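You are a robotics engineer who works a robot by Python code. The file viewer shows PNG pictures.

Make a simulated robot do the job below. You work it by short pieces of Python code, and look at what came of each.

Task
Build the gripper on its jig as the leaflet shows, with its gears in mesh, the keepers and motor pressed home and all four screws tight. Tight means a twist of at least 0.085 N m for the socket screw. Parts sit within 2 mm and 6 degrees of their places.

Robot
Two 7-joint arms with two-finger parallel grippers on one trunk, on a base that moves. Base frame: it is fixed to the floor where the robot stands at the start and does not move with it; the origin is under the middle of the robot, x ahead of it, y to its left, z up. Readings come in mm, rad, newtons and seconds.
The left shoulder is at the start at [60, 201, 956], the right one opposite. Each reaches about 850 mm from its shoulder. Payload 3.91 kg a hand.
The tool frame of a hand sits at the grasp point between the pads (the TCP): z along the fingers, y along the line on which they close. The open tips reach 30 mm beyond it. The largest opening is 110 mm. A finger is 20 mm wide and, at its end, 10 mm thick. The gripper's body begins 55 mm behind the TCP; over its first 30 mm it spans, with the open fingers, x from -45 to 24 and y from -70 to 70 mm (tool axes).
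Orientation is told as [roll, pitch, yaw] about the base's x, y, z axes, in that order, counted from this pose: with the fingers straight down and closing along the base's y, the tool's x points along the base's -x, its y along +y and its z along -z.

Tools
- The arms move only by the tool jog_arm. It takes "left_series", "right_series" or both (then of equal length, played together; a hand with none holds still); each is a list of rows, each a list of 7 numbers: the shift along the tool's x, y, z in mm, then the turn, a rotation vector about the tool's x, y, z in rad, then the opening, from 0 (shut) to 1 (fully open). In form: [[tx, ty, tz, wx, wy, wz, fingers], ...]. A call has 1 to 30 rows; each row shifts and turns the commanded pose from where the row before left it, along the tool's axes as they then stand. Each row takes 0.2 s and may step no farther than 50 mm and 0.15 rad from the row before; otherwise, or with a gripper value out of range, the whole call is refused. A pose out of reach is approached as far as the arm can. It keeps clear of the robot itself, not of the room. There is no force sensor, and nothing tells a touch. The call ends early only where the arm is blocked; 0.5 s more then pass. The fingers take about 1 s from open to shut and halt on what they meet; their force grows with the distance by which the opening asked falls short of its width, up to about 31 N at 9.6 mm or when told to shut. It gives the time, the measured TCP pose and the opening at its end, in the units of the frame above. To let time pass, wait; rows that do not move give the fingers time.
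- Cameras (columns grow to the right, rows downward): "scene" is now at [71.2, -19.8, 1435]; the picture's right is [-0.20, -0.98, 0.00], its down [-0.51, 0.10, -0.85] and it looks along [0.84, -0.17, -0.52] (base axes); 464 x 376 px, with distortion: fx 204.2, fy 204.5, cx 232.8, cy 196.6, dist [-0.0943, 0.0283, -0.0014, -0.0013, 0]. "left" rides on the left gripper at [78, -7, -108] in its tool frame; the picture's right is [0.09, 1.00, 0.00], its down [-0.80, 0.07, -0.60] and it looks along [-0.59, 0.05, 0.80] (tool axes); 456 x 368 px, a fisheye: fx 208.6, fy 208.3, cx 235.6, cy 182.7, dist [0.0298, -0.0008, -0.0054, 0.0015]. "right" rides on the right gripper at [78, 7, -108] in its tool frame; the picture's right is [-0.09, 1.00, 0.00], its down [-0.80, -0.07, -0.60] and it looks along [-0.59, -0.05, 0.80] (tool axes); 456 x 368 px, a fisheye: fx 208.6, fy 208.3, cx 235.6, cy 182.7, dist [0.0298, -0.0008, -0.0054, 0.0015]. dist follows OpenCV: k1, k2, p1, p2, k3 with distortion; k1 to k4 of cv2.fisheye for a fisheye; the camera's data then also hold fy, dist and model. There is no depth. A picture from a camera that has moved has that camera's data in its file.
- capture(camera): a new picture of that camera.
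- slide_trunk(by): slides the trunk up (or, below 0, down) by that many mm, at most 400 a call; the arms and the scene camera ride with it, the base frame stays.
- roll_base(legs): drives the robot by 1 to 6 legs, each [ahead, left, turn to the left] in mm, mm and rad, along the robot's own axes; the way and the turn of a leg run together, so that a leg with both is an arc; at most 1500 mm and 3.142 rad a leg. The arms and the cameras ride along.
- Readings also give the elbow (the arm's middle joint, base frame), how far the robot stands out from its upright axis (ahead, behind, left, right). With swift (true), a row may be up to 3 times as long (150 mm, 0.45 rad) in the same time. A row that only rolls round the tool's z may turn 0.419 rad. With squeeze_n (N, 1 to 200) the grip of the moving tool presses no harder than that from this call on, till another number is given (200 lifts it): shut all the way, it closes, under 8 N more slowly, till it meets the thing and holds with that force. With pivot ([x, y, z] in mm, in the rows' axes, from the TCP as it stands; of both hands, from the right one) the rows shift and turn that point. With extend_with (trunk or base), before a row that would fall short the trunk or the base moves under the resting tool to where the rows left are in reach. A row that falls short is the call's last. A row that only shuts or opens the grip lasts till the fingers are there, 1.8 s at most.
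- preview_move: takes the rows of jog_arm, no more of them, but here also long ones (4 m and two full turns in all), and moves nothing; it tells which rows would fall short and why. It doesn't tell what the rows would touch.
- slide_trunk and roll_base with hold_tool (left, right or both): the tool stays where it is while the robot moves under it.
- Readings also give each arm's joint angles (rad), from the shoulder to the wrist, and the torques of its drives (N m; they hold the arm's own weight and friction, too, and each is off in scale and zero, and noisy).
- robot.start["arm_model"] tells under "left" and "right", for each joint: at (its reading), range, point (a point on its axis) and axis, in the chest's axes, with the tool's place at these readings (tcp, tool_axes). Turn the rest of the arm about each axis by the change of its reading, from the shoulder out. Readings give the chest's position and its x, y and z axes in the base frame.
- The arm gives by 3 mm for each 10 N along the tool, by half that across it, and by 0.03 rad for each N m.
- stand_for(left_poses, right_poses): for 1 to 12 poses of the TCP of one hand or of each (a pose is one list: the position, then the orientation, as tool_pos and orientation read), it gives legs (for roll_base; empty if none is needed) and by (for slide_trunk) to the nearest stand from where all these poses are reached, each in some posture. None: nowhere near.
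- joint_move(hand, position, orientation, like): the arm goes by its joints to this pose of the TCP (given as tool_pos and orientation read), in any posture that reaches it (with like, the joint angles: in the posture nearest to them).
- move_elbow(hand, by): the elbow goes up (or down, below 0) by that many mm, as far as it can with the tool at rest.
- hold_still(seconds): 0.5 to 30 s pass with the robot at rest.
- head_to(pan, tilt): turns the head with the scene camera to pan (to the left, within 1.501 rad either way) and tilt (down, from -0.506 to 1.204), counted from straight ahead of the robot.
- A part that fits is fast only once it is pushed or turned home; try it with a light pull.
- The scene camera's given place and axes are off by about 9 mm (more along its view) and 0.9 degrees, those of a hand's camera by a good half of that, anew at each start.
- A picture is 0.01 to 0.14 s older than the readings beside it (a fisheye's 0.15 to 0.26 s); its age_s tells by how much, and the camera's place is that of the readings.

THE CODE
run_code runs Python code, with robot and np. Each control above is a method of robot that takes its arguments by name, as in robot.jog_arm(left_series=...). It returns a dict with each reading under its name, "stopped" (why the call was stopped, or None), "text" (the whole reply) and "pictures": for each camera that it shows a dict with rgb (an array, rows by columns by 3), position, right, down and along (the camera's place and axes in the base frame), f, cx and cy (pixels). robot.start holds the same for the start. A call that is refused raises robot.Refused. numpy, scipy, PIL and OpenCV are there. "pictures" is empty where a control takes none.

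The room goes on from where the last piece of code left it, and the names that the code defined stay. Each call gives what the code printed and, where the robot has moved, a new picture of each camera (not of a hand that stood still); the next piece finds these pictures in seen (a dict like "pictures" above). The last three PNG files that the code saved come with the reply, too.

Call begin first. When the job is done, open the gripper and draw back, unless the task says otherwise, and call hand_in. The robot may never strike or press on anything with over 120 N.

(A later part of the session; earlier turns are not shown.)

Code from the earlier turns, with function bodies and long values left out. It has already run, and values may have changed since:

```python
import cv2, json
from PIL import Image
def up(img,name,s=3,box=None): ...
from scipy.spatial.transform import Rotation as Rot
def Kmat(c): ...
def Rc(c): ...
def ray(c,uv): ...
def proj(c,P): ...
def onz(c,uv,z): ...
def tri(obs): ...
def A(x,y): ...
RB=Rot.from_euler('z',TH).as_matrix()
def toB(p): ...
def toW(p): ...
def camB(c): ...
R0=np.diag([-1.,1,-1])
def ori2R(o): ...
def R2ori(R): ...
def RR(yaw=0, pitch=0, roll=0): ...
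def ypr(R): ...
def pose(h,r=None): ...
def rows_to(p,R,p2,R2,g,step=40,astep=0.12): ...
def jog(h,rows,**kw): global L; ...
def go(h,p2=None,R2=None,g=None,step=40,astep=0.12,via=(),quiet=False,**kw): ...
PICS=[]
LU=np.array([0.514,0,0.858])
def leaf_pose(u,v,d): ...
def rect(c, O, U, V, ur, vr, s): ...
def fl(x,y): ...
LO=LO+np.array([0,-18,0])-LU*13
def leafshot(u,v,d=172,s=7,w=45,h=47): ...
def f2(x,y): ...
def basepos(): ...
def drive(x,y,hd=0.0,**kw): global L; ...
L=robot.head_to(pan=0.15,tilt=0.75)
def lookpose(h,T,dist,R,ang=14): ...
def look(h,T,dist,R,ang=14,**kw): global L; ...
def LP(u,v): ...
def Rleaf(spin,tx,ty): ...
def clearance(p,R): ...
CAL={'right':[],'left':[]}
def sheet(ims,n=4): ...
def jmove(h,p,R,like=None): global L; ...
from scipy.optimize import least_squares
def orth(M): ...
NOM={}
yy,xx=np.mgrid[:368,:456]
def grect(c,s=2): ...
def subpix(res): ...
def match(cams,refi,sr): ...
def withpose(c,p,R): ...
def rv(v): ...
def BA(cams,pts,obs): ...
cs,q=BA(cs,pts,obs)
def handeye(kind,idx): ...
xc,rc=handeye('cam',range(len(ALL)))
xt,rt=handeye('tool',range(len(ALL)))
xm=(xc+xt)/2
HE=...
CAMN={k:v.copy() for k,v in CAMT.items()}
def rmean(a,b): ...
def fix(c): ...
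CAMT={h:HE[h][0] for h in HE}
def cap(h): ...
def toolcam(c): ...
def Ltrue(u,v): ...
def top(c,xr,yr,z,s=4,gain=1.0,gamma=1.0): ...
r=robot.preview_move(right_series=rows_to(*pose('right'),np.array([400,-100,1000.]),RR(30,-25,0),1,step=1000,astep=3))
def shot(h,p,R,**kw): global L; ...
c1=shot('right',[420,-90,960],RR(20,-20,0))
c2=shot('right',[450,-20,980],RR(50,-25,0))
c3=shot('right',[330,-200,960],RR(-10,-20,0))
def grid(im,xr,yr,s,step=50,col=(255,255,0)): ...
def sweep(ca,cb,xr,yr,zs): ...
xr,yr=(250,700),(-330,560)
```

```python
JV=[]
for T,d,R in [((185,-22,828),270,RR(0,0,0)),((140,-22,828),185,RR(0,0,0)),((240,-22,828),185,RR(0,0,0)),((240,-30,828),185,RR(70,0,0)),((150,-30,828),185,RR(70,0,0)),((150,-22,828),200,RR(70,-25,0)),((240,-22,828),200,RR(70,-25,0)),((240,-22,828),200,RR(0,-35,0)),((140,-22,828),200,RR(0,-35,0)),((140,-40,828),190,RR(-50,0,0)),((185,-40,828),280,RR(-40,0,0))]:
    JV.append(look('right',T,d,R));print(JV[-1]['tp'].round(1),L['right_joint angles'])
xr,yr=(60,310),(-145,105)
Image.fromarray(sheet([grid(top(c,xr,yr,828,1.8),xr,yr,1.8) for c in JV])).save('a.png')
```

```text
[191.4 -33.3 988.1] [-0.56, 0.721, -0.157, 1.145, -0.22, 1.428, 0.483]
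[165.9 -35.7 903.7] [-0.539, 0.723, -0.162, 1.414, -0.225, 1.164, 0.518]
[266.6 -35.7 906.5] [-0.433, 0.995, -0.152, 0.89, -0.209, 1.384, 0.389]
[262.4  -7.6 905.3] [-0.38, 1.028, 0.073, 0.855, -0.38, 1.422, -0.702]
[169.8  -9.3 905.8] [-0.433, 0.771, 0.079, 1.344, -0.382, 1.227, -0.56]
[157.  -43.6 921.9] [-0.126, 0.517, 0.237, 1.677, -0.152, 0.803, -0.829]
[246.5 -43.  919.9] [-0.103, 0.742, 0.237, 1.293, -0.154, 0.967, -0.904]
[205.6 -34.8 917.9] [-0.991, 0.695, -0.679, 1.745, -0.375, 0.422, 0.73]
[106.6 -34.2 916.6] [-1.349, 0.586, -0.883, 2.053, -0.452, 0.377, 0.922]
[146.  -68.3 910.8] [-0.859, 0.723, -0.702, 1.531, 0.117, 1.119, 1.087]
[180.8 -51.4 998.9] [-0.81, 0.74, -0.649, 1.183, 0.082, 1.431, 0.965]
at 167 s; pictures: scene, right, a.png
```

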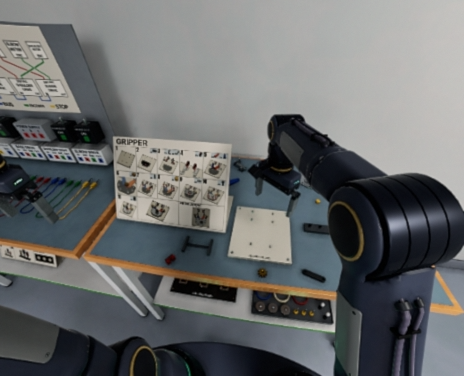

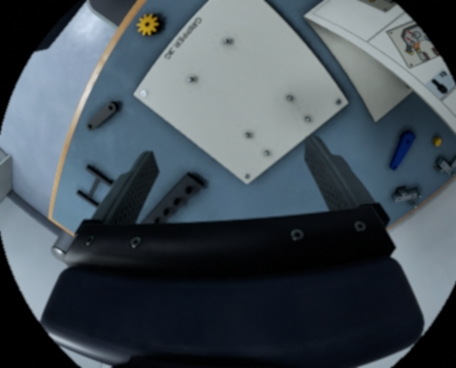

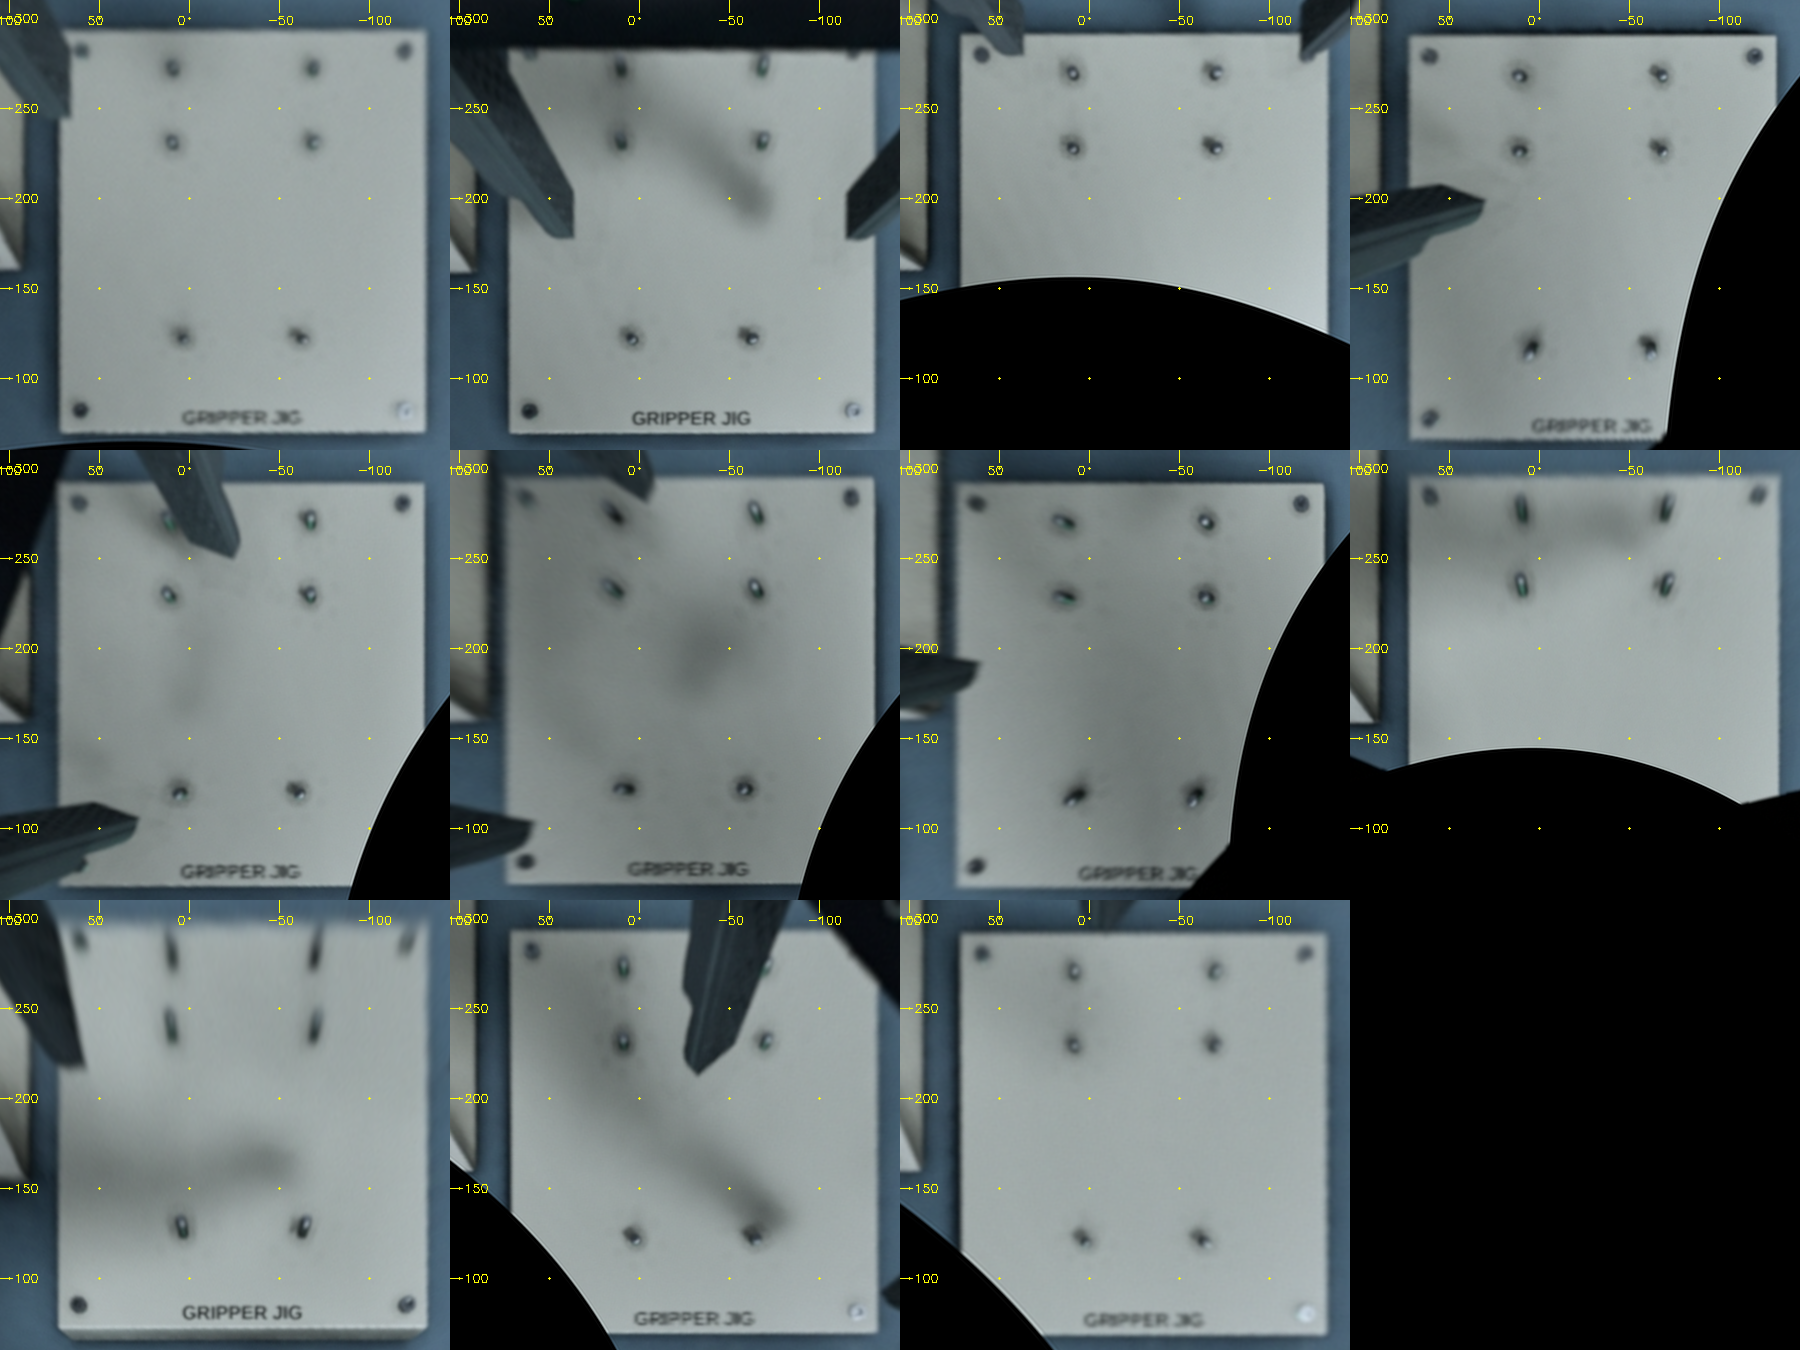

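```python
from scipy.ndimage import map_coordinates
BODY={}
for h in('right','left'):
    m=(np.hypot(xx-235.6,yy-182.7)<235).astype(np.uint8);m[:2]=0
    poly=[(0,225),(85,218),(140,218),(320,208),(372,198),(456,205),(456,368),(0,368)] if h=='right' else [(0,200),(98,190),(153,198),(305,205),(362,208),(456,215),(456,368),(0,368)]
    cv2.fillPoly(m,[np.array(poly)],0);BODY[h]=m
def boxpts(x,y,z): return np.array([[a,b,c] for a in x for b in y for c in z],float)
def hullmask(m,cam,P,grow=3):
    uv=proj(cam,P);hh=cv2.convexHull(np.round(uv).astype(np.int32));cv2.fillPoly(m,[hh],0);cv2.polylines(m,[hh],True,0,2*grow)
def vmask(c,extra=()):
    m=BODY[c['name']].copy();tc=toolcam(c);w=max(c['w'],0)/2
    for s in(1,-1):
        hullmask(m,tc,np.r_[boxpts((-10,10),(s*w,s*(w+10)),(30,)),boxpts((-11,11),(s*w,s*(w+20)),(-10,-55))])
    for P in extra: hullmask(m,tc,P)
    return m
def gray(c):
    return c['rgb'].astype(np.float32)@np.array([.3,.5,.2],np.float32)
def edge_meas(c,P,T,N,img,mask,sr=4,minc=12,pol=1):
    # P points, T tangents, N outward (3D). pol=+1: inside brighter. returns idx, pixel, normal, contrast
    uv=proj(c,P);t=proj(c,P+T*0.5)-uv;t/=np.linalg.norm(t,axis=1)[:,None]+1e-9
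    n=np.c_[-t[:,1],t[:,0]];n*=np.sign(((proj(c,P+N*0.5)-uv)*n).sum(1))[:,None]
    ss=np.arange(-sr-2.5,sr+2.51,0.25)
    prof=0
    for o in(-0.7,0,0.7):
        Q=uv[:,None]+n[:,None]*ss[None,:,None]+t[:,None]*o
        prof=prof+map_coordinates(img,[Q[...,1],Q[...,0]],order=3,mode='nearest')/3
    Q=uv[:,None]+n[:,None]*np.array([-2,0,2])[None,:,None]
    ok=map_coordinates(mask,[Q[...,1],Q[...,0]],order=0,cval=0).min(1)>0
    g=(prof[:,:-8]-prof[:,8:]);g=g*pol if pol else abs(g);sg=ss[4:-4]
    I=[];E=[];C=[]
    for i in np.where(ok)[0]:
        k=6+np.argmax(g[i,6:-6])
        if g[i,k]<minc or k==6 or k==g.shape[1]-7: continue
        a=np.polyfit(sg[k-3:k+4],g[i,k-3:k+4],2)
        if a[0]>=0: continue
        d=-a[1]/2/a[0]
        if abs(d-sg[k])>0.6: continue
        I.append(i);E.append(uv[i]+n[i]*d);C.append(g[i,k])
    I=np.array(I,int)
    return I,np.array(E).reshape(-1,2),n[I],np.array(C)
def Rz(a): return Rot.from_euler('z',a).as_matrix()
def jigmodel(x):
    P=[];T=[];N=[];l,w=x[4]/2,x[5]/2
    for s in(1,-1):
        for f in np.linspace(-.96,.96,45):
            P+=[[s*l,f*w,0],[f*l,s*w,0]];T+=[[0,1,0],[1,0,0]];N+=[[s,0,0],[0,s,0]]
    R=Rz(x[3]);return np.array(P)@R.T+x[:3],np.array(T)@R.T,np.array(N)@R.T
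def adj(c,d):
    # d: shift of TCP (3), rotation about TCP (3, in rad*400)
    h=c['name'];p=c['tp']+d[:3];R=rv(d[3:6]/400)@c['tR']
    e=withpose(c,p+R@HE[h][0],R@HE[h][1]);e['tp']=p;e['tR']=R;return e
def jigmeas(c,x,mask,sr):
    P,T,N=jigmodel(x)
    # skip edges whose side face is turned toward the camera
    I,E,n,C=edge_meas(c,P,T,N,gray(c),mask,sr,20)
    return I,E,n
JX=np.array([181,-29.5,831,0,220,200.])
D=np.zeros((len(JV),6))
for it in range(3):
    M=[jigmeas(adj(c,d),JX,vmask(c),5 if it==0 else 2) for c,d in zip(JV,D)]
    def f(x):
        P=jigmodel(x[:6])[0];out=[]
        for i,c in enumerate(JV):
            I,E,n=M[i];out.append(((proj(adj(c,x[6+6*i:12+6*i]),P[I])-E)*n).sum(1))
        return np.r_[np.concatenate(out)/0.2,x[6:]/0.45]
    s=least_squares(f,np.r_[JX,D.ravel()],loss='soft_l1');JX=s.x[:6];D=s.x[6:].reshape(-1,6)
    print(JX,np.median(abs(s.fun[:-D.size]))*.2,[len(m[0]) for m in M])
print(D)
```

```text
[179.811 -29.88  831.111   0.001 220.32  200.403] 0.05190097714231299 [167, 97, 90, 113, 113, 133, 117, 112, 160, 116, 152]
[179.809 -29.874 831.106   0.001 220.339 200.406] 0.04986359760488343 [160, 96, 91, 113, 115, 134, 117, 111, 158, 115, 152]
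[179.809 -29.874 831.106   0.001 220.339 200.406] 0.049848048621470124 [160, 96, 91, 113, 115, 134, 117, 111, 158, 115, 152]
[[-0.801 -0.304 -0.529 -0.053  0.042  0.206]
 [-0.076 -0.738  0.676 -0.381  0.563 -0.269]
 [ 0.588  0.387 -0.104  0.377  0.559  0.233]
 [ 0.569  0.478 -0.112  0.348 -0.227 -0.36 ]
 [ 1.034 -0.476  0.595  0.288  0.975 -0.136]
 [-0.153  0.849 -0.352 -0.08   0.856 -0.076]
 [ 0.304  0.744  0.138 -0.224  0.685  0.49 ]
 [-0.439 -0.077 -0.133  0.759  0.343  0.312]
 [-0.464 -0.685  0.252  0.725  0.019  0.127]
 [-0.346  0.131  0.252  0.11   0.33  -0.426]
 [ 0.158 -0.118 -0.549 -0.101 -0.248 -0.308]]
at 167 s; pictures: none, as the robot has not moved
```

```python
JVc=[adj(c,d) for c,d in zip(JV,D)]
def loc(c,extra=(),verbose=False,mask=None):
    m=vmask(c,extra) if mask is None else mask
    d=np.zeros(6);P=jigmodel(JX)[0]
    for it in range(2):
        I,E,n=jigmeas(adj(c,d),JX,m,4 if it==0 else 1.5)
        s=least_squares(lambda x:np.r_[((proj(adj(c,x),P[I])-E)*n).sum(1)/0.25,x/0.5],d,loss='soft_l1');d=s.x
    e=adj(c,d);e['sd']=np.sqrt(np.diag(np.linalg.inv(s.jac.T@s.jac)))
    if verbose: print('loc n',len(I),'res',round(np.median(abs(s.fun[:-6]))*.25,3),'d',d.round(2),'sd',e['sd'][:3].round(2))
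    return e
PINS=np.array([[122,3],[122,-62],[229,9],[229,-69],[269,9],[269,-69]],float)
def patch(c,P,r=10,s=10,gain=1.0,gamma=1.0):
    # view-facing patch around P, with world up (or +x) upward
    d=np.array(P)-c['position'];d/=np.linalg.norm(d)
    upv=np.array([0,0,1.]) if abs(d[2])<0.93 else np.array([1.,0,0])
    U=np.cross(d,upv);U/=np.linalg.norm(U);V=np.cross(U,d)
    im=rect(c,P,U,V,(-r,r),(-r,r),s)
    im=np.ascontiguousarray((np.clip(im/255.*gain,0,1)**gamma*255).astype(np.uint8))
    def to(Q):
        q=np.array(Q,float).reshape(-1,3)-c['position'];q=q*(np.dot(np.array(P)-c['position'],d)/(q@d))[:,None]+c['position']-P
        return np.c_[(q@U+r)*s,(r-q@V)*s]
    def back(xy):
        return np.array(P)+U*(xy[0]/s-r)+V*(r-xy[1]/s)
    return im,to,back
def circ(cx,cy,z,r,n=24,a0=0,a1=2*np.pi):
    a=np.linspace(a0,a1,n+1);return np.c_[cx+r*np.cos(a),cy+r*np.sin(a),np.full(n+1,z)]
def poly(im,uv,col=(255,0,0)): cv2.polylines(im,[np.round(np.array(uv)*16).astype(np.int32)],False,col,1,cv2.LINE_AA,4)
ims=[]
for k in range(6):
    for i in ([1,4,5,6,8,9] if k<2 else [2,3,6,7,8,9]):
        im,to,_=patch(JVc[i],[*PINS[k],835],11,11,1.2)
        poly(im,to(circ(*PINS[k],831.1,2)));poly(im,to(circ(*PINS[k],839.1,2)),(255,255,0))
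        ims.append(im)
Image.fromarray(sheet(ims,6)).save('a.png')
```

```text
at 167 s; pictures: a.png
```

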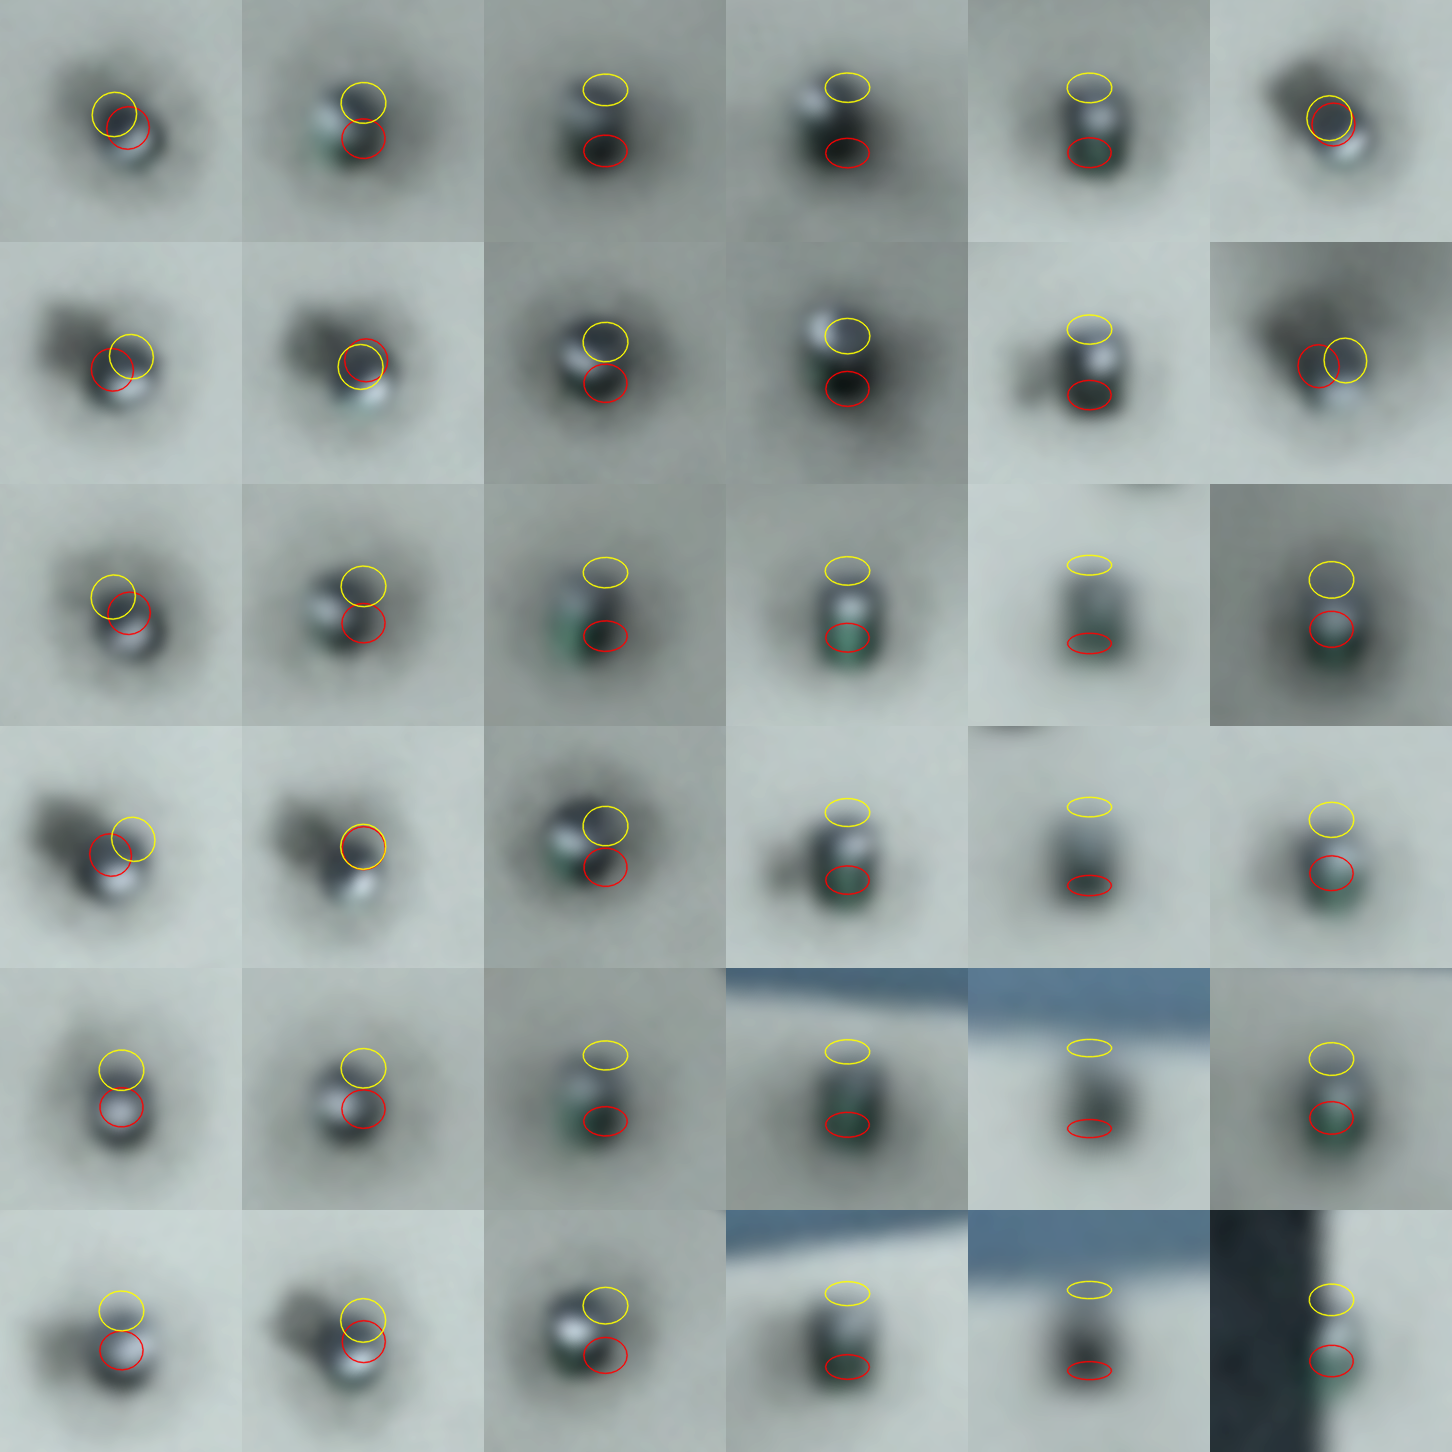

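```python
clk=[[(127,143),(83,119),(99,115),(86,100),(130,117),(140,146)],[(130,145),(132,151),(91,115),(94,86),(134,116),(134,155)],[(128,154),(82,125),(88,121),(124,123),None,(123,136)],[(119,156),(118,160),(82,116),(129,120),None,(127,135)],[(120,144),(90,136),(97,121),None,None,(126,128)],[(126,141),(114,152),(89,120),(124,115),None,(125,126)]]
def toJ(P): return (np.array(P,float)-JX[:3])@Rz(JX[3])
def frJ(P): return np.array(P,float)@Rz(JX[3]).T+JX[:3]
for k in range(6):
    o=[]
    for i,xy in zip(([1,4,5,6,8,9] if k<2 else [2,3,6,7,8,9]),clk[k]):
        if xy is None: continue
        _,_,back=patch(JVc[i],[*PINS[k],835],11,11)
        o.append((JVc[i],proj(JVc[i],back(xy))[0]))
    p,r=tri(o);print(k,p.round(2),toJ(p).round(2),np.abs(r).max())
```

```text
0 [119.43   1.48 837.85] [-60.36  31.39   6.74] 0.7
1 [119.2  -62.5  837.83] [-60.63 -32.59   6.73] 0.7
2 [225.71   7.98 837.19] [45.92 37.83  6.08] 0.5
3 [225.5  -68.35 837.66] [ 45.67 -38.51   6.55] 0.5
4 [265.82   7.95 837.25] [86.03 37.77  6.14] 0.5
5 [265.76 -68.16 837.71] [ 85.93 -38.33   6.6 ] 0.6
at 167 s; pictures: none, as the robot has not moved
```

```python
go('right',[200,-30,890],RR(0,0,0))
e0=loc(cap('right'),verbose=True)
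prev=e0
for dv in [(0,0,0),(1,0,0),(1,0,0),(-0.5,0,0),(-0.5,0,0),(0,0.5,0),(0,0.5,0),(0,-1,0),(0,0,-2),(0,0,-5),(0,0,-10),(0,0,17),(0.3,0,0),(0.3,0,0),(0,0,0)]:
    jog('right',[[*(R0.T@np.array(dv,float)).tolist(),0,0,0,1]])
    e=loc(cap('right'))
    print(dv,'vis',(e['tp']-prev['tp']).round(2),'rot',np.degrees(Rot.from_matrix(e['tR']@prev['tR'].T).as_rotvec()).round(2),'read-vis',(pose('right')[0]-e['tp']).round(1),(PICS[-1]['tp']-e['tp']).round(1),L['time_s'],L['right_joint torques'])
    prev=e
```

```text
right at [200.9 -30.2 887.9] ypr [0.2 0.2 0.3] err [ 0.9 -0.2 -2.1] [0.3 0.2 0.2] w 110.2
loc n 60 res 0.032 d [-0.99 -0.09  0.56 -0.07  0.95 -1.19] sd [0.2  0.16 0.09]
(0, 0, 0) vis [-0.18  0.16 -0.8 ] rot [-0.01 -0.16  0.15] read-vis [ 1.4 -0.1  0.4] [1.1 0.2 0.5] 169.0 [-3.33, -10.05, -0.74, -5.17, 0.09, 0.07, 0.04]
(1, 0, 0) vis [0.28 0.17 0.31] rot [-0.02  0.   -0.12] read-vis [ 2.6 -1.  -0.1] [ 2.4 -0.7 -0.1] 169.5 [-3.08, -9.77, -0.33, -5.33, 0.03, 0.08, -0.01]
(1, 0, 0) vis [ 0.95 -0.28  0.18] rot [ 0.08  0.02 -0.  ] read-vis [ 2.7 -0.8  1.2] [ 2.3 -0.8  0.7] 170.0 [-2.8, -9.52, -0.24, -5.36, 0.04, 0.09, -0.04]
(-0.5, 0, 0) vis [0.73 0.13 0.15] rot [-0.1  -0.    0.03] read-vis [-0.6  0.8 -0.3] [-0.4  0.9  0. ] 170.5 [-3.38, -10.03, -0.55, -5.17, -0.07, -0.02, 0.05]
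(-0.5, 0, 0) vis [-0.86  0.53  0.32] rot [-0.   -0.   -0.03] read-vis [ 0.4  0.3 -0.7] [ 0.6  0.4 -0.3] 170.8 [-3.28, -9.63, -0.27, -5.47, 0.05, 0.04, 0.01]
(0, 0.5, 0) vis [ 0.13 -0.04  0.01] rot [ 0.    0.02 -0.01] read-vis [ 0.2  0.3 -0.7] [ 0.5  0.4 -0.3] 171.1 [-3.14, -9.77, -0.47, -5.04, 0.01, 0.07, 0.02]
(0, 0.5, 0) vis [-0.14  0.64 -0.72] rot [ 0.04 -0.01 -0.  ] read-vis [0.4 1.  0.2] [0.5 0.3 0.9] 171.7 [-3.27, -10.24, -0.37, -5.34, 0.0, 0.09, 0.03]
(0, -1, 0) vis [0.   0.28 0.64] rot [0.01 0.01 0.01] read-vis [ 0.4  0.7 -0.2] [0.5 0.  0.4] 172.0 [-3.3, -9.96, -0.41, -5.33, -0.01, 0.05, 0.04]
(0, 0, -2) vis [ 0.1  -0.43 -1.59] rot [ 0.03 -0.01 -0.02] read-vis [ 0.4 -0.   0.1] [ 0.8 -0.4  0.5] 172.6 [-2.96, -9.61, -0.35, -4.95, 0.01, -0.02, -0.04]
(0, 0, -5) vis [ 0.24 -0.47 -3.29] rot [-0.04  0.02  0.  ] read-vis [ 0.5  0.5 -2.4] [ 0.8  0.3 -2.2] 173.1 [-3.28, -9.98, -0.33, -4.86, 0.06, 0.03, 0.02]
(0, 0, -10) vis [  0.17   0.24 -11.1 ] rot [ 0.05 -0.04 -0.02] read-vis [ 0.1 -0.5 -0.3] [-0.   0.1 -0.4] 173.8 [-3.03, -9.78, 0.01, -5.12, 0.04, 0.01, 0.02]
(0, 0, 17) vis [-0.93 -0.23 15.38] rot [-0.    0.04  0.05] read-vis [ 0.6 -1.3 -0. ] [ 0.6 -0.5  1.1] 174.4 [-3.21, -9.69, -0.21, -5.17, -0.03, 0.12, 0.02]
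(0.3, 0, 0) vis [ 0.24 -0.31  1.08] rot [-0.01  0.03 -0.02] read-vis [ 0.4 -1.1 -1.1] [ 0.5 -0.2 -0. ] 174.6 [-3.23, -9.65, -0.39, -5.1, 0.01, 0.01, -0.01]
(0.3, 0, 0) vis [ 0.04 -0.02 -0.09] rot [ 0.    0.   -0.01] read-vis [ 0.5 -1.1 -1.1] [ 0.5 -0.2 -0.1] 174.9 [-3.24, -9.64, -0.29, -5.03, 0.01, 0.01, -0.01]
(0, 0, 0) vis [ 0.01  0.   -0.15] rot [0.   0.02 0.01] read-vis [ 0.5 -1.1 -1.1] [ 0.5 -0.2  0. ] 175.2 [-3.29, -10.01, -0.45, -5.31, 0.0, 0.06, 0.02]
at 175 s; pictures: scene, right
```

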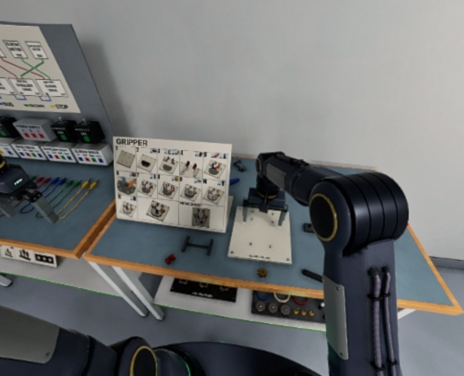

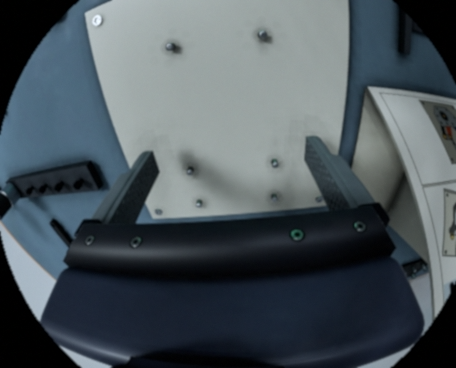

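```python
def wait(s=0.6):
    global L
    L=robot.hold_still(seconds=s);return L
go('right',[175,-30,900],RR(0,0,0));wait(1)
prev=loc(cap('right'),verbose=True)
for dv in [None,None,(0,0,0),(1,0,0),(1,0,0),(-0.5,0,0),(-0.5,0,0),(0,0.5,0),(0,0.5,0),(0,-1,0),(0,0,-2),(0,0,-5),(0,0,-10),(0,0,17),(0.3,0,0),(0.3,0,0),(0,0,0),(0,0,0)]:
    if dv is not None: jog('right',[[*(R0.T@np.array(dv,float)).tolist(),0,0,0,1]])
    wait(1)
    e=loc(cap('right'))
    print(dv,'vis',(e['tp']-prev['tp']).round(2),'rot',np.degrees(Rot.from_matrix(e['tR']@prev['tR'].T).as_rotvec()).round(2),'read-vis',(pose('right')[0]-e['tp']).round(1),(PICS[-1]['tp']-e['tp']).round(1),L['time_s'])
    prev=e
```

```text
right at [175.7 -27.9 900. ] ypr [ 0.  -0.1 -0.2] err [0.7 2.1 0. ] [-0.2 -0.1 -0. ] w 110.2
loc n 91 res 0.05 d [-0.65 -0.02  0.35 -0.2   0.9  -0.15] sd [0.12 0.17 0.09]
None vis [-0.03 -0.03  0.03] rot [ 0.   -0.01 -0.  ] read-vis [ 0.8  0.6 -0.5] [ 0.7 -0.  -0.4] 177.9
None vis [ 0.01  0.01 -0.01] rot [-0.    0.01  0.  ] read-vis [ 0.8  0.7 -0.5] [ 0.7 -0.  -0.4] 178.9
(0, 0, 0) vis [-0.   -0.    0.01] rot [ 0. -0.  0.] read-vis [ 0.8  0.7 -0.5] [ 0.7 -0.  -0.4] 180.1
(1, 0, 0) vis [ 1.04 -0.2   0.33] rot [ 0.04 -0.   -0.01] read-vis [-0.3 -0.7  0.1] [ 0.1 -0.7  0.1] 181.6
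(1, 0, 0) vis [0.99 0.08 0.3 ] rot [-0.08 -0.01  0.04] read-vis [0.4 0.7 0.5] [1.  0.7 0.4] 183.1
(-0.5, 0, 0) vis [ 0.03 -0.02  0.01] rot [ 0.   -0.   -0.02] read-vis [0.4 0.8 0.5] [1.  0.7 0.3] 184.4
(-0.5, 0, 0) vis [-1.03  0.52 -0.69] rot [0.03 0.01 0.01] read-vis [0.3 0.5 0.4] [ 0.3 -0.2  0.2] 185.9
(0, 0.5, 0) vis [-0.11  0.78  0.28] rot [-0.02  0.   -0.01] read-vis [ 0.9 -0.4  0.6] [ 0.8 -0.6  0.6] 187.4
(0, 0.5, 0) vis [-0.01  0.    0.01] rot [-0. -0.  0.] read-vis [ 0.9 -0.4  0.6] [ 0.8 -0.6  0.6] 188.7
(0, -1, 0) vis [ 0.26 -1.26  0.29] rot [ 0.02  0.02 -0.  ] read-vis [-0.9 -0.3 -0.2] [ 0.2 -0.2 -0.3] 190.3
(0, 0, -2) vis [ 0.08  0.05 -1.98] rot [-0.05 -0.01 -0.01] read-vis [0.5 0.7 0.4] [0.4 0.6 0.5] 191.8
(0, 0, -5) vis [-0.15  0.53 -4.69] rot [ 0.09 -0.01  0.  ] read-vis [ 0.9 -0.  -0.2] [ 0.7  0.1 -0. ] 193.3
(0, 0, -10) vis [  0.02  -0.47 -10.51] rot [-0.   -0.03 -0.  ] read-vis [-0.2 -0.2  0.5] [0.2 0.1 0.5] 194.9
(0, 0, 17) vis [ 0.15  0.64 17.64] rot [-0.05  0.02  0.01] read-vis [0.  0.3 0.6] [ 0.4 -0.1  0.6] 196.6
(0.3, 0, 0) vis [ 0.01 -0.    0.02] rot [ 0.   -0.01 -0.  ] read-vis [0.  0.3 0.6] [ 0.4 -0.1  0.7] 197.8
(0.3, 0, 0) vis [ 0.01  0.   -0.02] rot [0.   0.01 0.  ] read-vis [0.  0.3 0.7] [ 0.4 -0.1  0.7] 199.1
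(0, 0, 0) vis [-0.01 -0.    0.02] rot [ 0.   -0.01  0.  ] read-vis [0.  0.3 0.6] [ 0.4 -0.1  0.7] 200.4
(0, 0, 0) vis [ 0.01 -0.   -0.01] rot [-0.    0.01  0.  ] read-vis [0.  0.3 0.6] [ 0.4 -0.1  0.7] 201.7
at 202 s; pictures: scene, right
```

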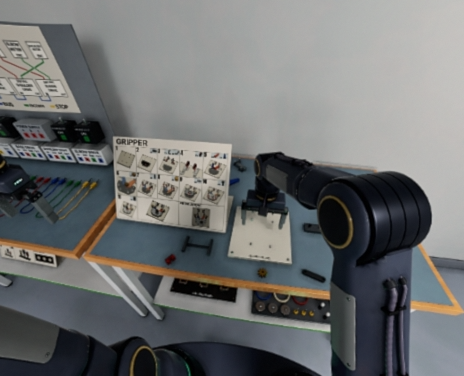

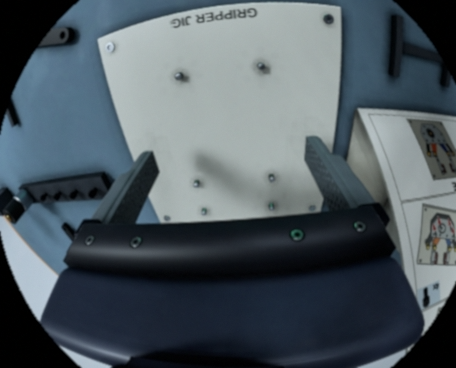

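```python
AM=robot.start['arm_model']
def fk(h,q,chest=None,Rch=None):
    m=AM[h];R=np.eye(3);t=np.zeros(3);pts=[];axs=[]
    for j in range(7):
        a=np.array(m['axis'][j]);a/=np.linalg.norm(a);p=np.array(m['point'][j])
        pts.append(R@p+t);axs.append(R@a)
        Rj=rv(a*(q[j]-m['at'][j]));t=t+R@(p-Rj@p);R=R@Rj
    tcp=R@np.array(m['tcp'])+t;Rt=R@orth(np.array(m['tool_axes']).T)
    if chest is None: chest=toB(L['chest position']);Rch=RB.T@np.array(L['chest axes']).T
    return Rch@tcp+chest,Rch@Rt,np.array(pts)@Rch.T+chest
print(fk('right',L['right_joint angles'])[0],pose('right')[0],fk('right',L['right_joint angles'])[2][3],toB(L['right_elbow']))
def P6(p,R): return [*toW(p).tolist(),*R2ori(R).tolist()]
for hand in('right_poses','left_poses'):
    r=robot.stand_for(**{hand:[P6([565,385,850],RR(0)),P6([565,385,930],RR(0))]});print(r['text'])
print(basepos())
```

```text
[176.156 -27.475 902.434] [176.517 -27.602 901.9  ] [ -91.915 -128.013 1231.396] [ -91.53  -130.789 1231.5  ]
legs: None
by: None
legs: None
by: None
(array([-333.166,   -0.805]), 0.0040000000000000036)
at 202 s; pictures: scene
```

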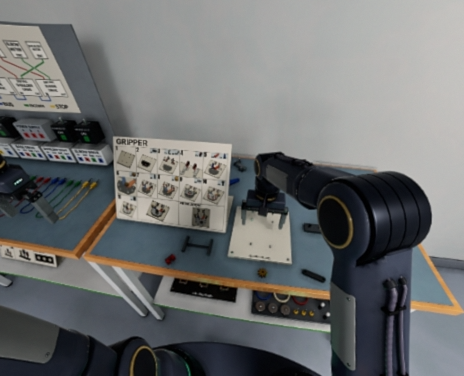

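```python
for p,R in [([380,-100,850],RR(0)),([420,-100,850],RR(0)),([450,-100,850],RR(0)),([480,-100,850],RR(0)),([520,-100,850],RR(0)),([560,-100,850],RR(0)),([600,-50,850],RR(0)),([565,385,850],RR(0,-30)),([565,385,850],RR(0,-45))]:
    r=robot.stand_for(right_poses=[P6(p,R)]);print(p,r['legs'],r['by'])
go('right',[120,-250,1060],RR(0,40,0));wait()
c=cap('right');up(c['rgb'][::-1,::-1],'a.png',2.5);cb=c
```

```text
[380, -100, 850] [[75.0, 0.0, 0.0], [0.0, 0.0, 0.524]] -100.0
[420, -100, 850] [[75.0, 0.0, 0.0], [0.0, 0.0, 1.047]] -100.0
[450, -100, 850] [[75.0, -75.0, 0.0], [0.0, 0.0, 1.571]] 0.0
[480, -100, 850] [[75.0, -150.0, 0.0], [0.0, 0.0, 1.571]] 100.0
[520, -100, 850] [[75.0, -75.0, 0.0], [0.0, 0.0, 1.571]] 100.0
[560, -100, 850] None None
[600, -50, 850] None None
[565, 385, 850] [[75.0, 300.0, 0.0], [0.0, 0.0, 1.571]] 0.0
[565, 385, 850] [[75.0, 300.0, 0.0], [0.0, 0.0, 1.047]] -100.0
right at [ 133.9 -199.5 1021. ] ypr [-0.1 30.7  0.4] err [ 13.9  50.5 -39. ] [ 0.3 -9.3 -0.3] w 110.2
at 205 s; pictures: scene, right, a.png
```

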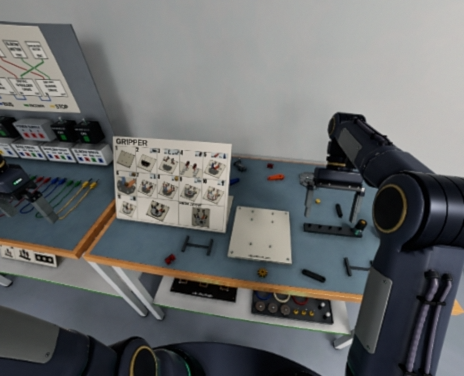

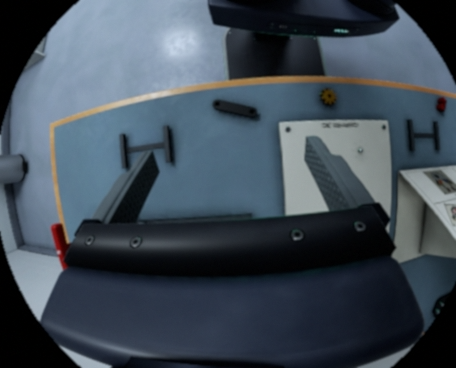

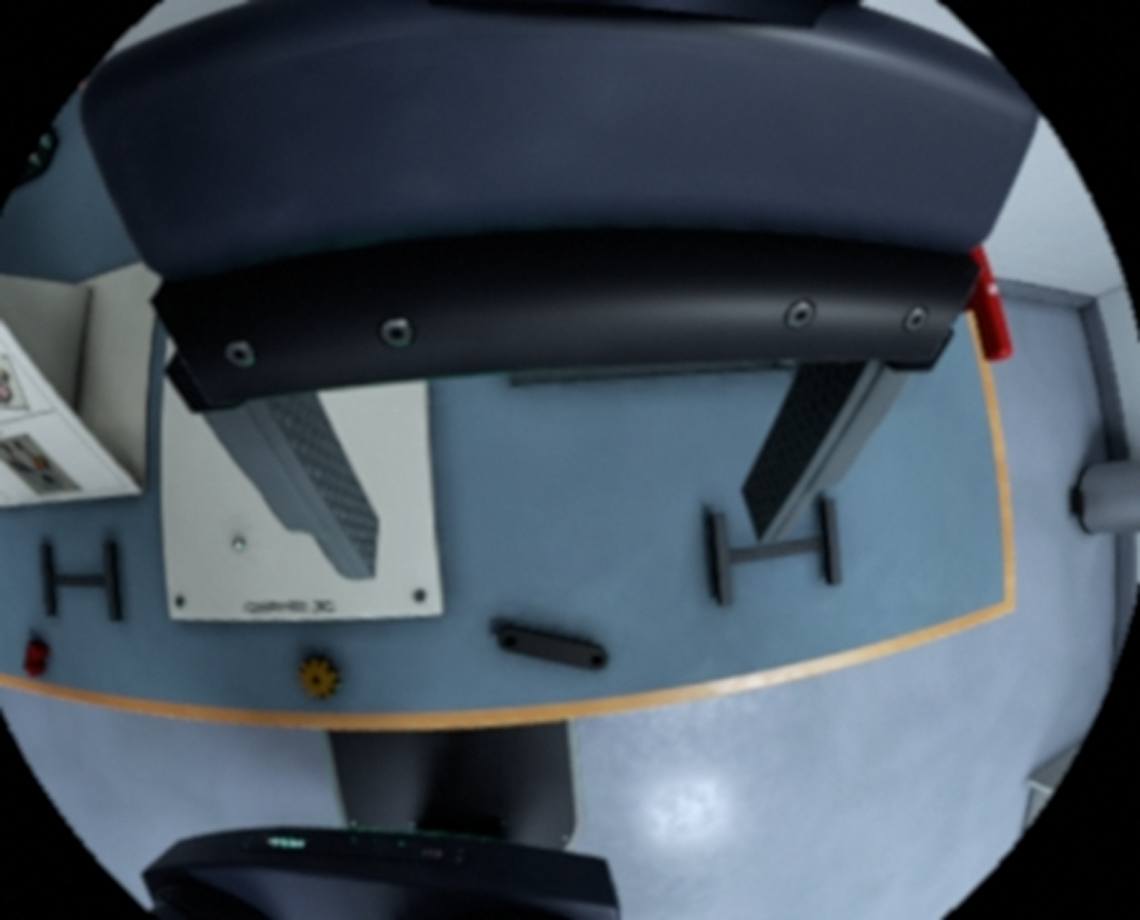

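```python
go('right',[60,-260,1050],RR(0,0,0))
go('left',[20,260,1060],RR(0,0,0))
L=robot.slide_trunk(by=170);print(L['text'])
drive(-470,150,0)
drive(-470,150,np.pi/2)
print(L['stands out'],pose('right')[0],pose('left')[0])
L=robot.head_to(pan=-1.4,tilt=0.9)
```

```text
right at [  59.9 -260.9 1050.4] ypr [ 0.1 -0.2  0.1] err [-0.1 -0.9  0.4] [ 0.1 -0.2  0.1] w 110.2
left at [  19.7  256.8 1060.4] ypr [0.1 0.2 0.1] err [-0.3 -3.2  0.4] [0.1 0.2 0.1] w 110.1
time_s: 210.6
left_tool_pos: [1218.4, 478.5, 1229.3]
left_orientation: [-0.006, 0.003, -1.253]
left_width: 110.1
left_joint angles: [0.072, -0.031, 0.241, 1.682, -0.335, 1.552, 0.185]
left_joint torques: [-2.89, -6.64, 2.1, -5.92, 0.17, 0.3, 0.02]
left_elbow: [1177.4, 791.2, 1440.9]
right_tool_pos: [737.8, 278.6, 1218.9]
right_orientation: [0.0, 0.0, -1.249]
right_width: 110.2
right_joint angles: [-0.672, 0.093, -0.576, 1.6, -0.298, 1.501, 0.122]
right_joint torques: [-1.64, -2.35, 2.45, -5.48, -0.01, 0.08, 0.01]
right_elbow: [603.0, 561.8, 1445.6]
trunk travel left (down, up): [-570.0, 20.0]
robot x, y, heading: [861.6, 732.9, -1.248]
stands out: [440.0, 287.0, 383.0, 361.0]
chest position: [860.8, 734.4, 1123.2]
chest axes: [[0.3151, -0.9491, -0.0011], [0.9491, 0.3151, 0.0], [0.0004, -0.0011, 1.0]]
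head pan, tilt: [0.148, 0.75]
base (array([-471.074,  149.281]), 0.004999999999999893) None
base (array([-474.235,  148.955]), 1.563) None
[440.0, 287.0, 383.0, 361.0] [-210.151  544.516 1220.5  ] [-730.653  508.541 1230.   ]
at 219 s; pictures: scene, right, left
```

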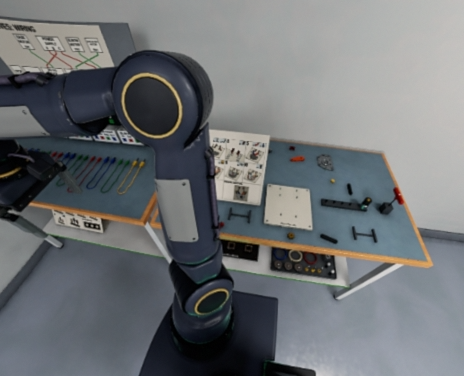

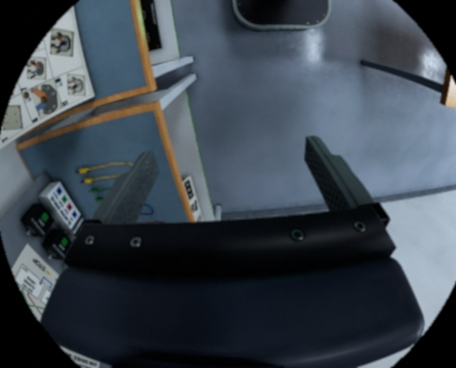

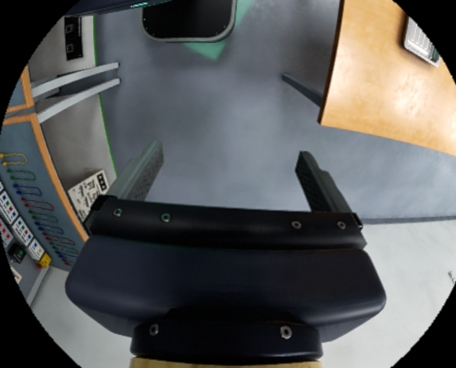

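```python
ca=shot('right',[-150,560,1150],RR(-10,0,0))
cb=shot('right',[-200,600,1100],RR(-60,-10,0))
print(L['right_joint angles'],pose('right')[0],ypr(pose('right')[1]))
up(np.hstack([ca['rgb'][::-1,::-1],cb['rgb'][::-1,::-1]]),'a.png',2)
c=cap('scene')
for z in(850,900,950): print(onz(c,[(278,298),(178,297),(275,362)],z).round(0).tolist())
```

```text
[-0.672, 0.562, -0.934, 1.576, -0.012, 1.279, 2.442] [-199.685  598.558 1100.7  ] [-59.702 -10.027  -0.115]
[[-223.0, 12.0, 850.0], [-275.0, 338.0, 850.0], [-399.0, 11.0, 850.0]]
[[-235.0, 20.0, 900.0], [-283.0, 324.0, 900.0], [-399.0, 20.0, 900.0]]
[[-246.0, 29.0, 950.0], [-291.0, 310.0, 950.0], [-398.0, 28.0, 950.0]]
at 226 s; pictures: scene, right, a.png
```

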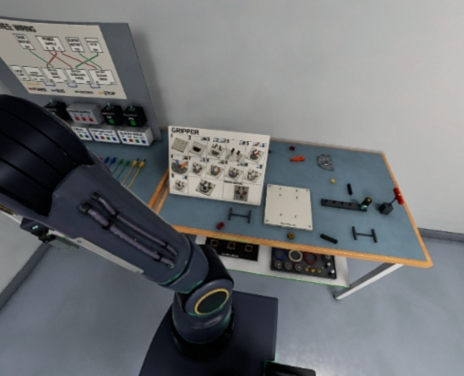

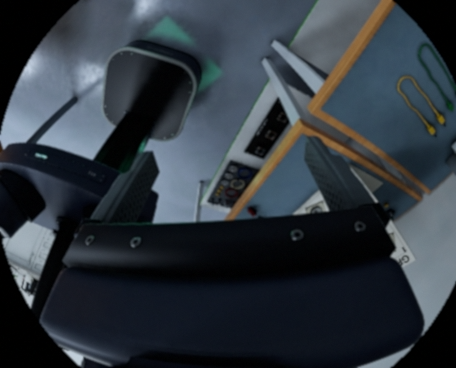

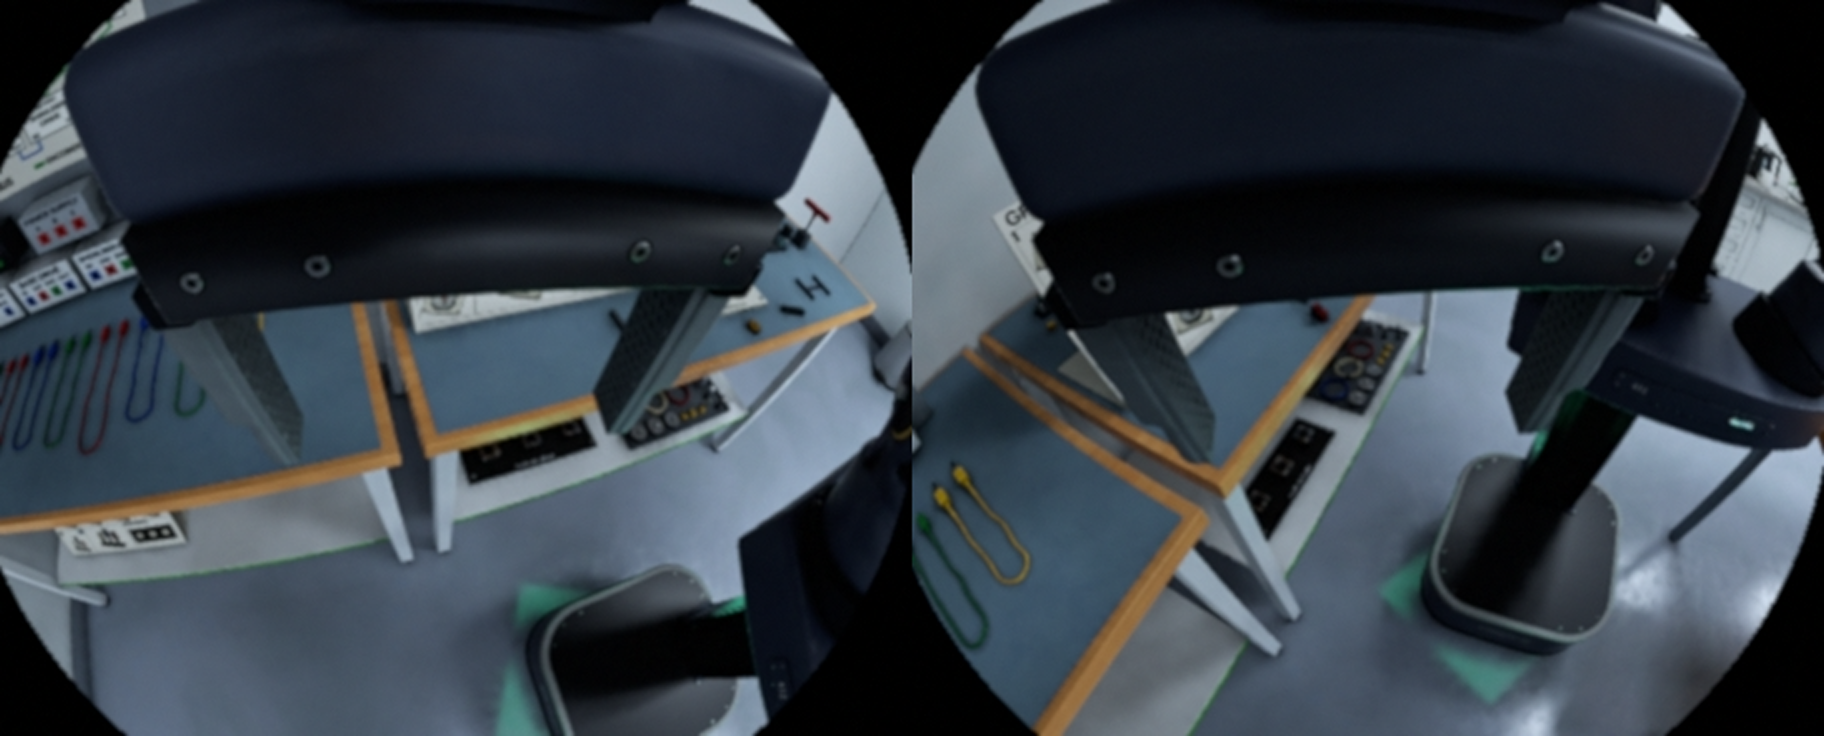

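```python
print('leg',tri([(ca,f2(443,551)),(cb,f2(1294,619))]))
print('corner',tri([(ca,f2(429,457)),(cb,f2(1224,496))]))
print('chest',tri([(ca,f2(740,541)),(c,(176,298))]))
for z in(200,230,260):
    print('base',z,onz(ca,[f2(560,608),f2(610,586),f2(650,568)],z).round(0).tolist(),onz(cb,[f2(1433,560),f2(1445,520),f2(1460,480)],z).round(0).tolist())
for z in(0,40):
    print('base low',z,onz(ca,[f2(540,620),f2(528,660)],z).round(0).tolist(),onz(cb,[f2(1422,585),f2(1430,555)],z).round(0).tolist())
for z in(200,250,300):
    print('shelf',z,onz(ca,[f2(460,520),f2(600,478)],z).round(0).tolist(),onz(cb,[f2(1295,565),f2(1380,420)],z).round(0).tolist())
```

```text
leg (array([  58.042,  496.876, -102.578]), [array([0.3, 0.5]), array([-0.6, -0.1])])
corner (array([ -7.77 , 540.147, 787.77 ]), [array([0.6, 0.8]), array([-1.1, -0.2])])
chest (array([-266.682,  317.837,  924.259]), [array([ -2.9, -12.9]), array([ 3.8, -8.1])])
base 200 [[-236.0, 286.0, 200.0], [-233.0, 143.0, 200.0], [-234.0, 18.0, 200.0]] [[-247.0, 270.0, 200.0], [-240.0, 153.0, 200.0], [-243.0, 18.0, 200.0]]
base 230 [[-235.0, 295.0, 230.0], [-233.0, 156.0, 230.0], [-234.0, 34.0, 230.0]] [[-246.0, 283.0, 230.0], [-240.0, 169.0, 230.0], [-242.0, 38.0, 230.0]]
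base 260 [[-235.0, 303.0, 260.0], [-232.0, 169.0, 260.0], [-234.0, 51.0, 260.0]] [[-246.0, 295.0, 260.0], [-239.0, 185.0, 260.0], [-242.0, 58.0, 260.0]]
base low 0 [[-251.0, 297.0, 0.0], [-351.0, 367.0, 0.0]] [[-246.0, 273.0, 0.0], [-236.0, 175.0, 0.0]]
base low 40 [[-250.0, 306.0, 40.0], [-347.0, 374.0, 40.0]] [[-245.0, 287.0, 40.0], [-236.0, 192.0, 40.0]]
shelf 200 [[60.0, 451.0, 200.0], [53.0, 43.0, 200.0]] [[56.0, 419.0, 200.0], [46.0, -97.0, 200.0]]
shelf 250 [[47.0, 458.0, 250.0], [40.0, 69.0, 250.0]] [[41.0, 432.0, 250.0], [31.0, -57.0, 250.0]]
shelf 300 [[33.0, 464.0, 300.0], [27.0, 95.0, 300.0]] [[26.0, 445.0, 300.0], [17.0, -18.0, 300.0]]
at 226 s; pictures: none, as the robot has not moved
```

```python
go('right',[-120,400,1220],RR(0,0,0))
L=robot.slide_trunk(by=15)
drive(-330,290,np.radians(85))
drive(-262,290,np.radians(85))
LFT=np.array([[150,95,820],[150,518,820],[309,518,1086],[309,95,1086.]])
def segdist(a,b,n=30):
    P=a+np.linspace(0,1,n)[:,None]*(b-a);u=LFT[1]-LFT[0];v=LFT[3]-LFT[0]
    s=np.clip((P-LFT[0])@u/(u@u),0,1);t=np.clip((P-LFT[0])@v/(v@v),0,1)
    return np.linalg.norm(P-(LFT[0]+s[:,None]*u+t[:,None]*v),axis=1).min()
def clear(h='right'):
    p,R,pts=fk(h,L[h+'_joint angles'])
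    print('sh',pts[1].round(0),'el',pts[3].round(0),'wr',pts[5].round(0),'leaflet dist upper/fore/hand',[round(segdist(a,b)) for a,b in((pts[1],pts[3]),(pts[3],pts[5]),(pts[5],p))],'q',L[h+'_joint angles'],'chest z',L['chest position'][2])
clear()
```

```text
right at [-120.6  399.1 1218.3] ypr [-0.1  0.   0.3] err [-0.6 -0.9 -1.7] [ 0.3 -0.  -0.1] w 110.2
base (array([-328.641,  287.293]), 1.488) None
base (array([-258.869,  294.171]), 1.488) None
sh [ -56.  334. 1138.] el [ 168.  214. 1360.] wr [ 109.  511. 1438.] leaflet dist upper/fore/hand [294, 308, 248] q [-0.956, -0.543, -0.635, 1.874, -0.654, 1.817, 1.848] chest z 1137.8
at 233 s; pictures: scene, right, left
```

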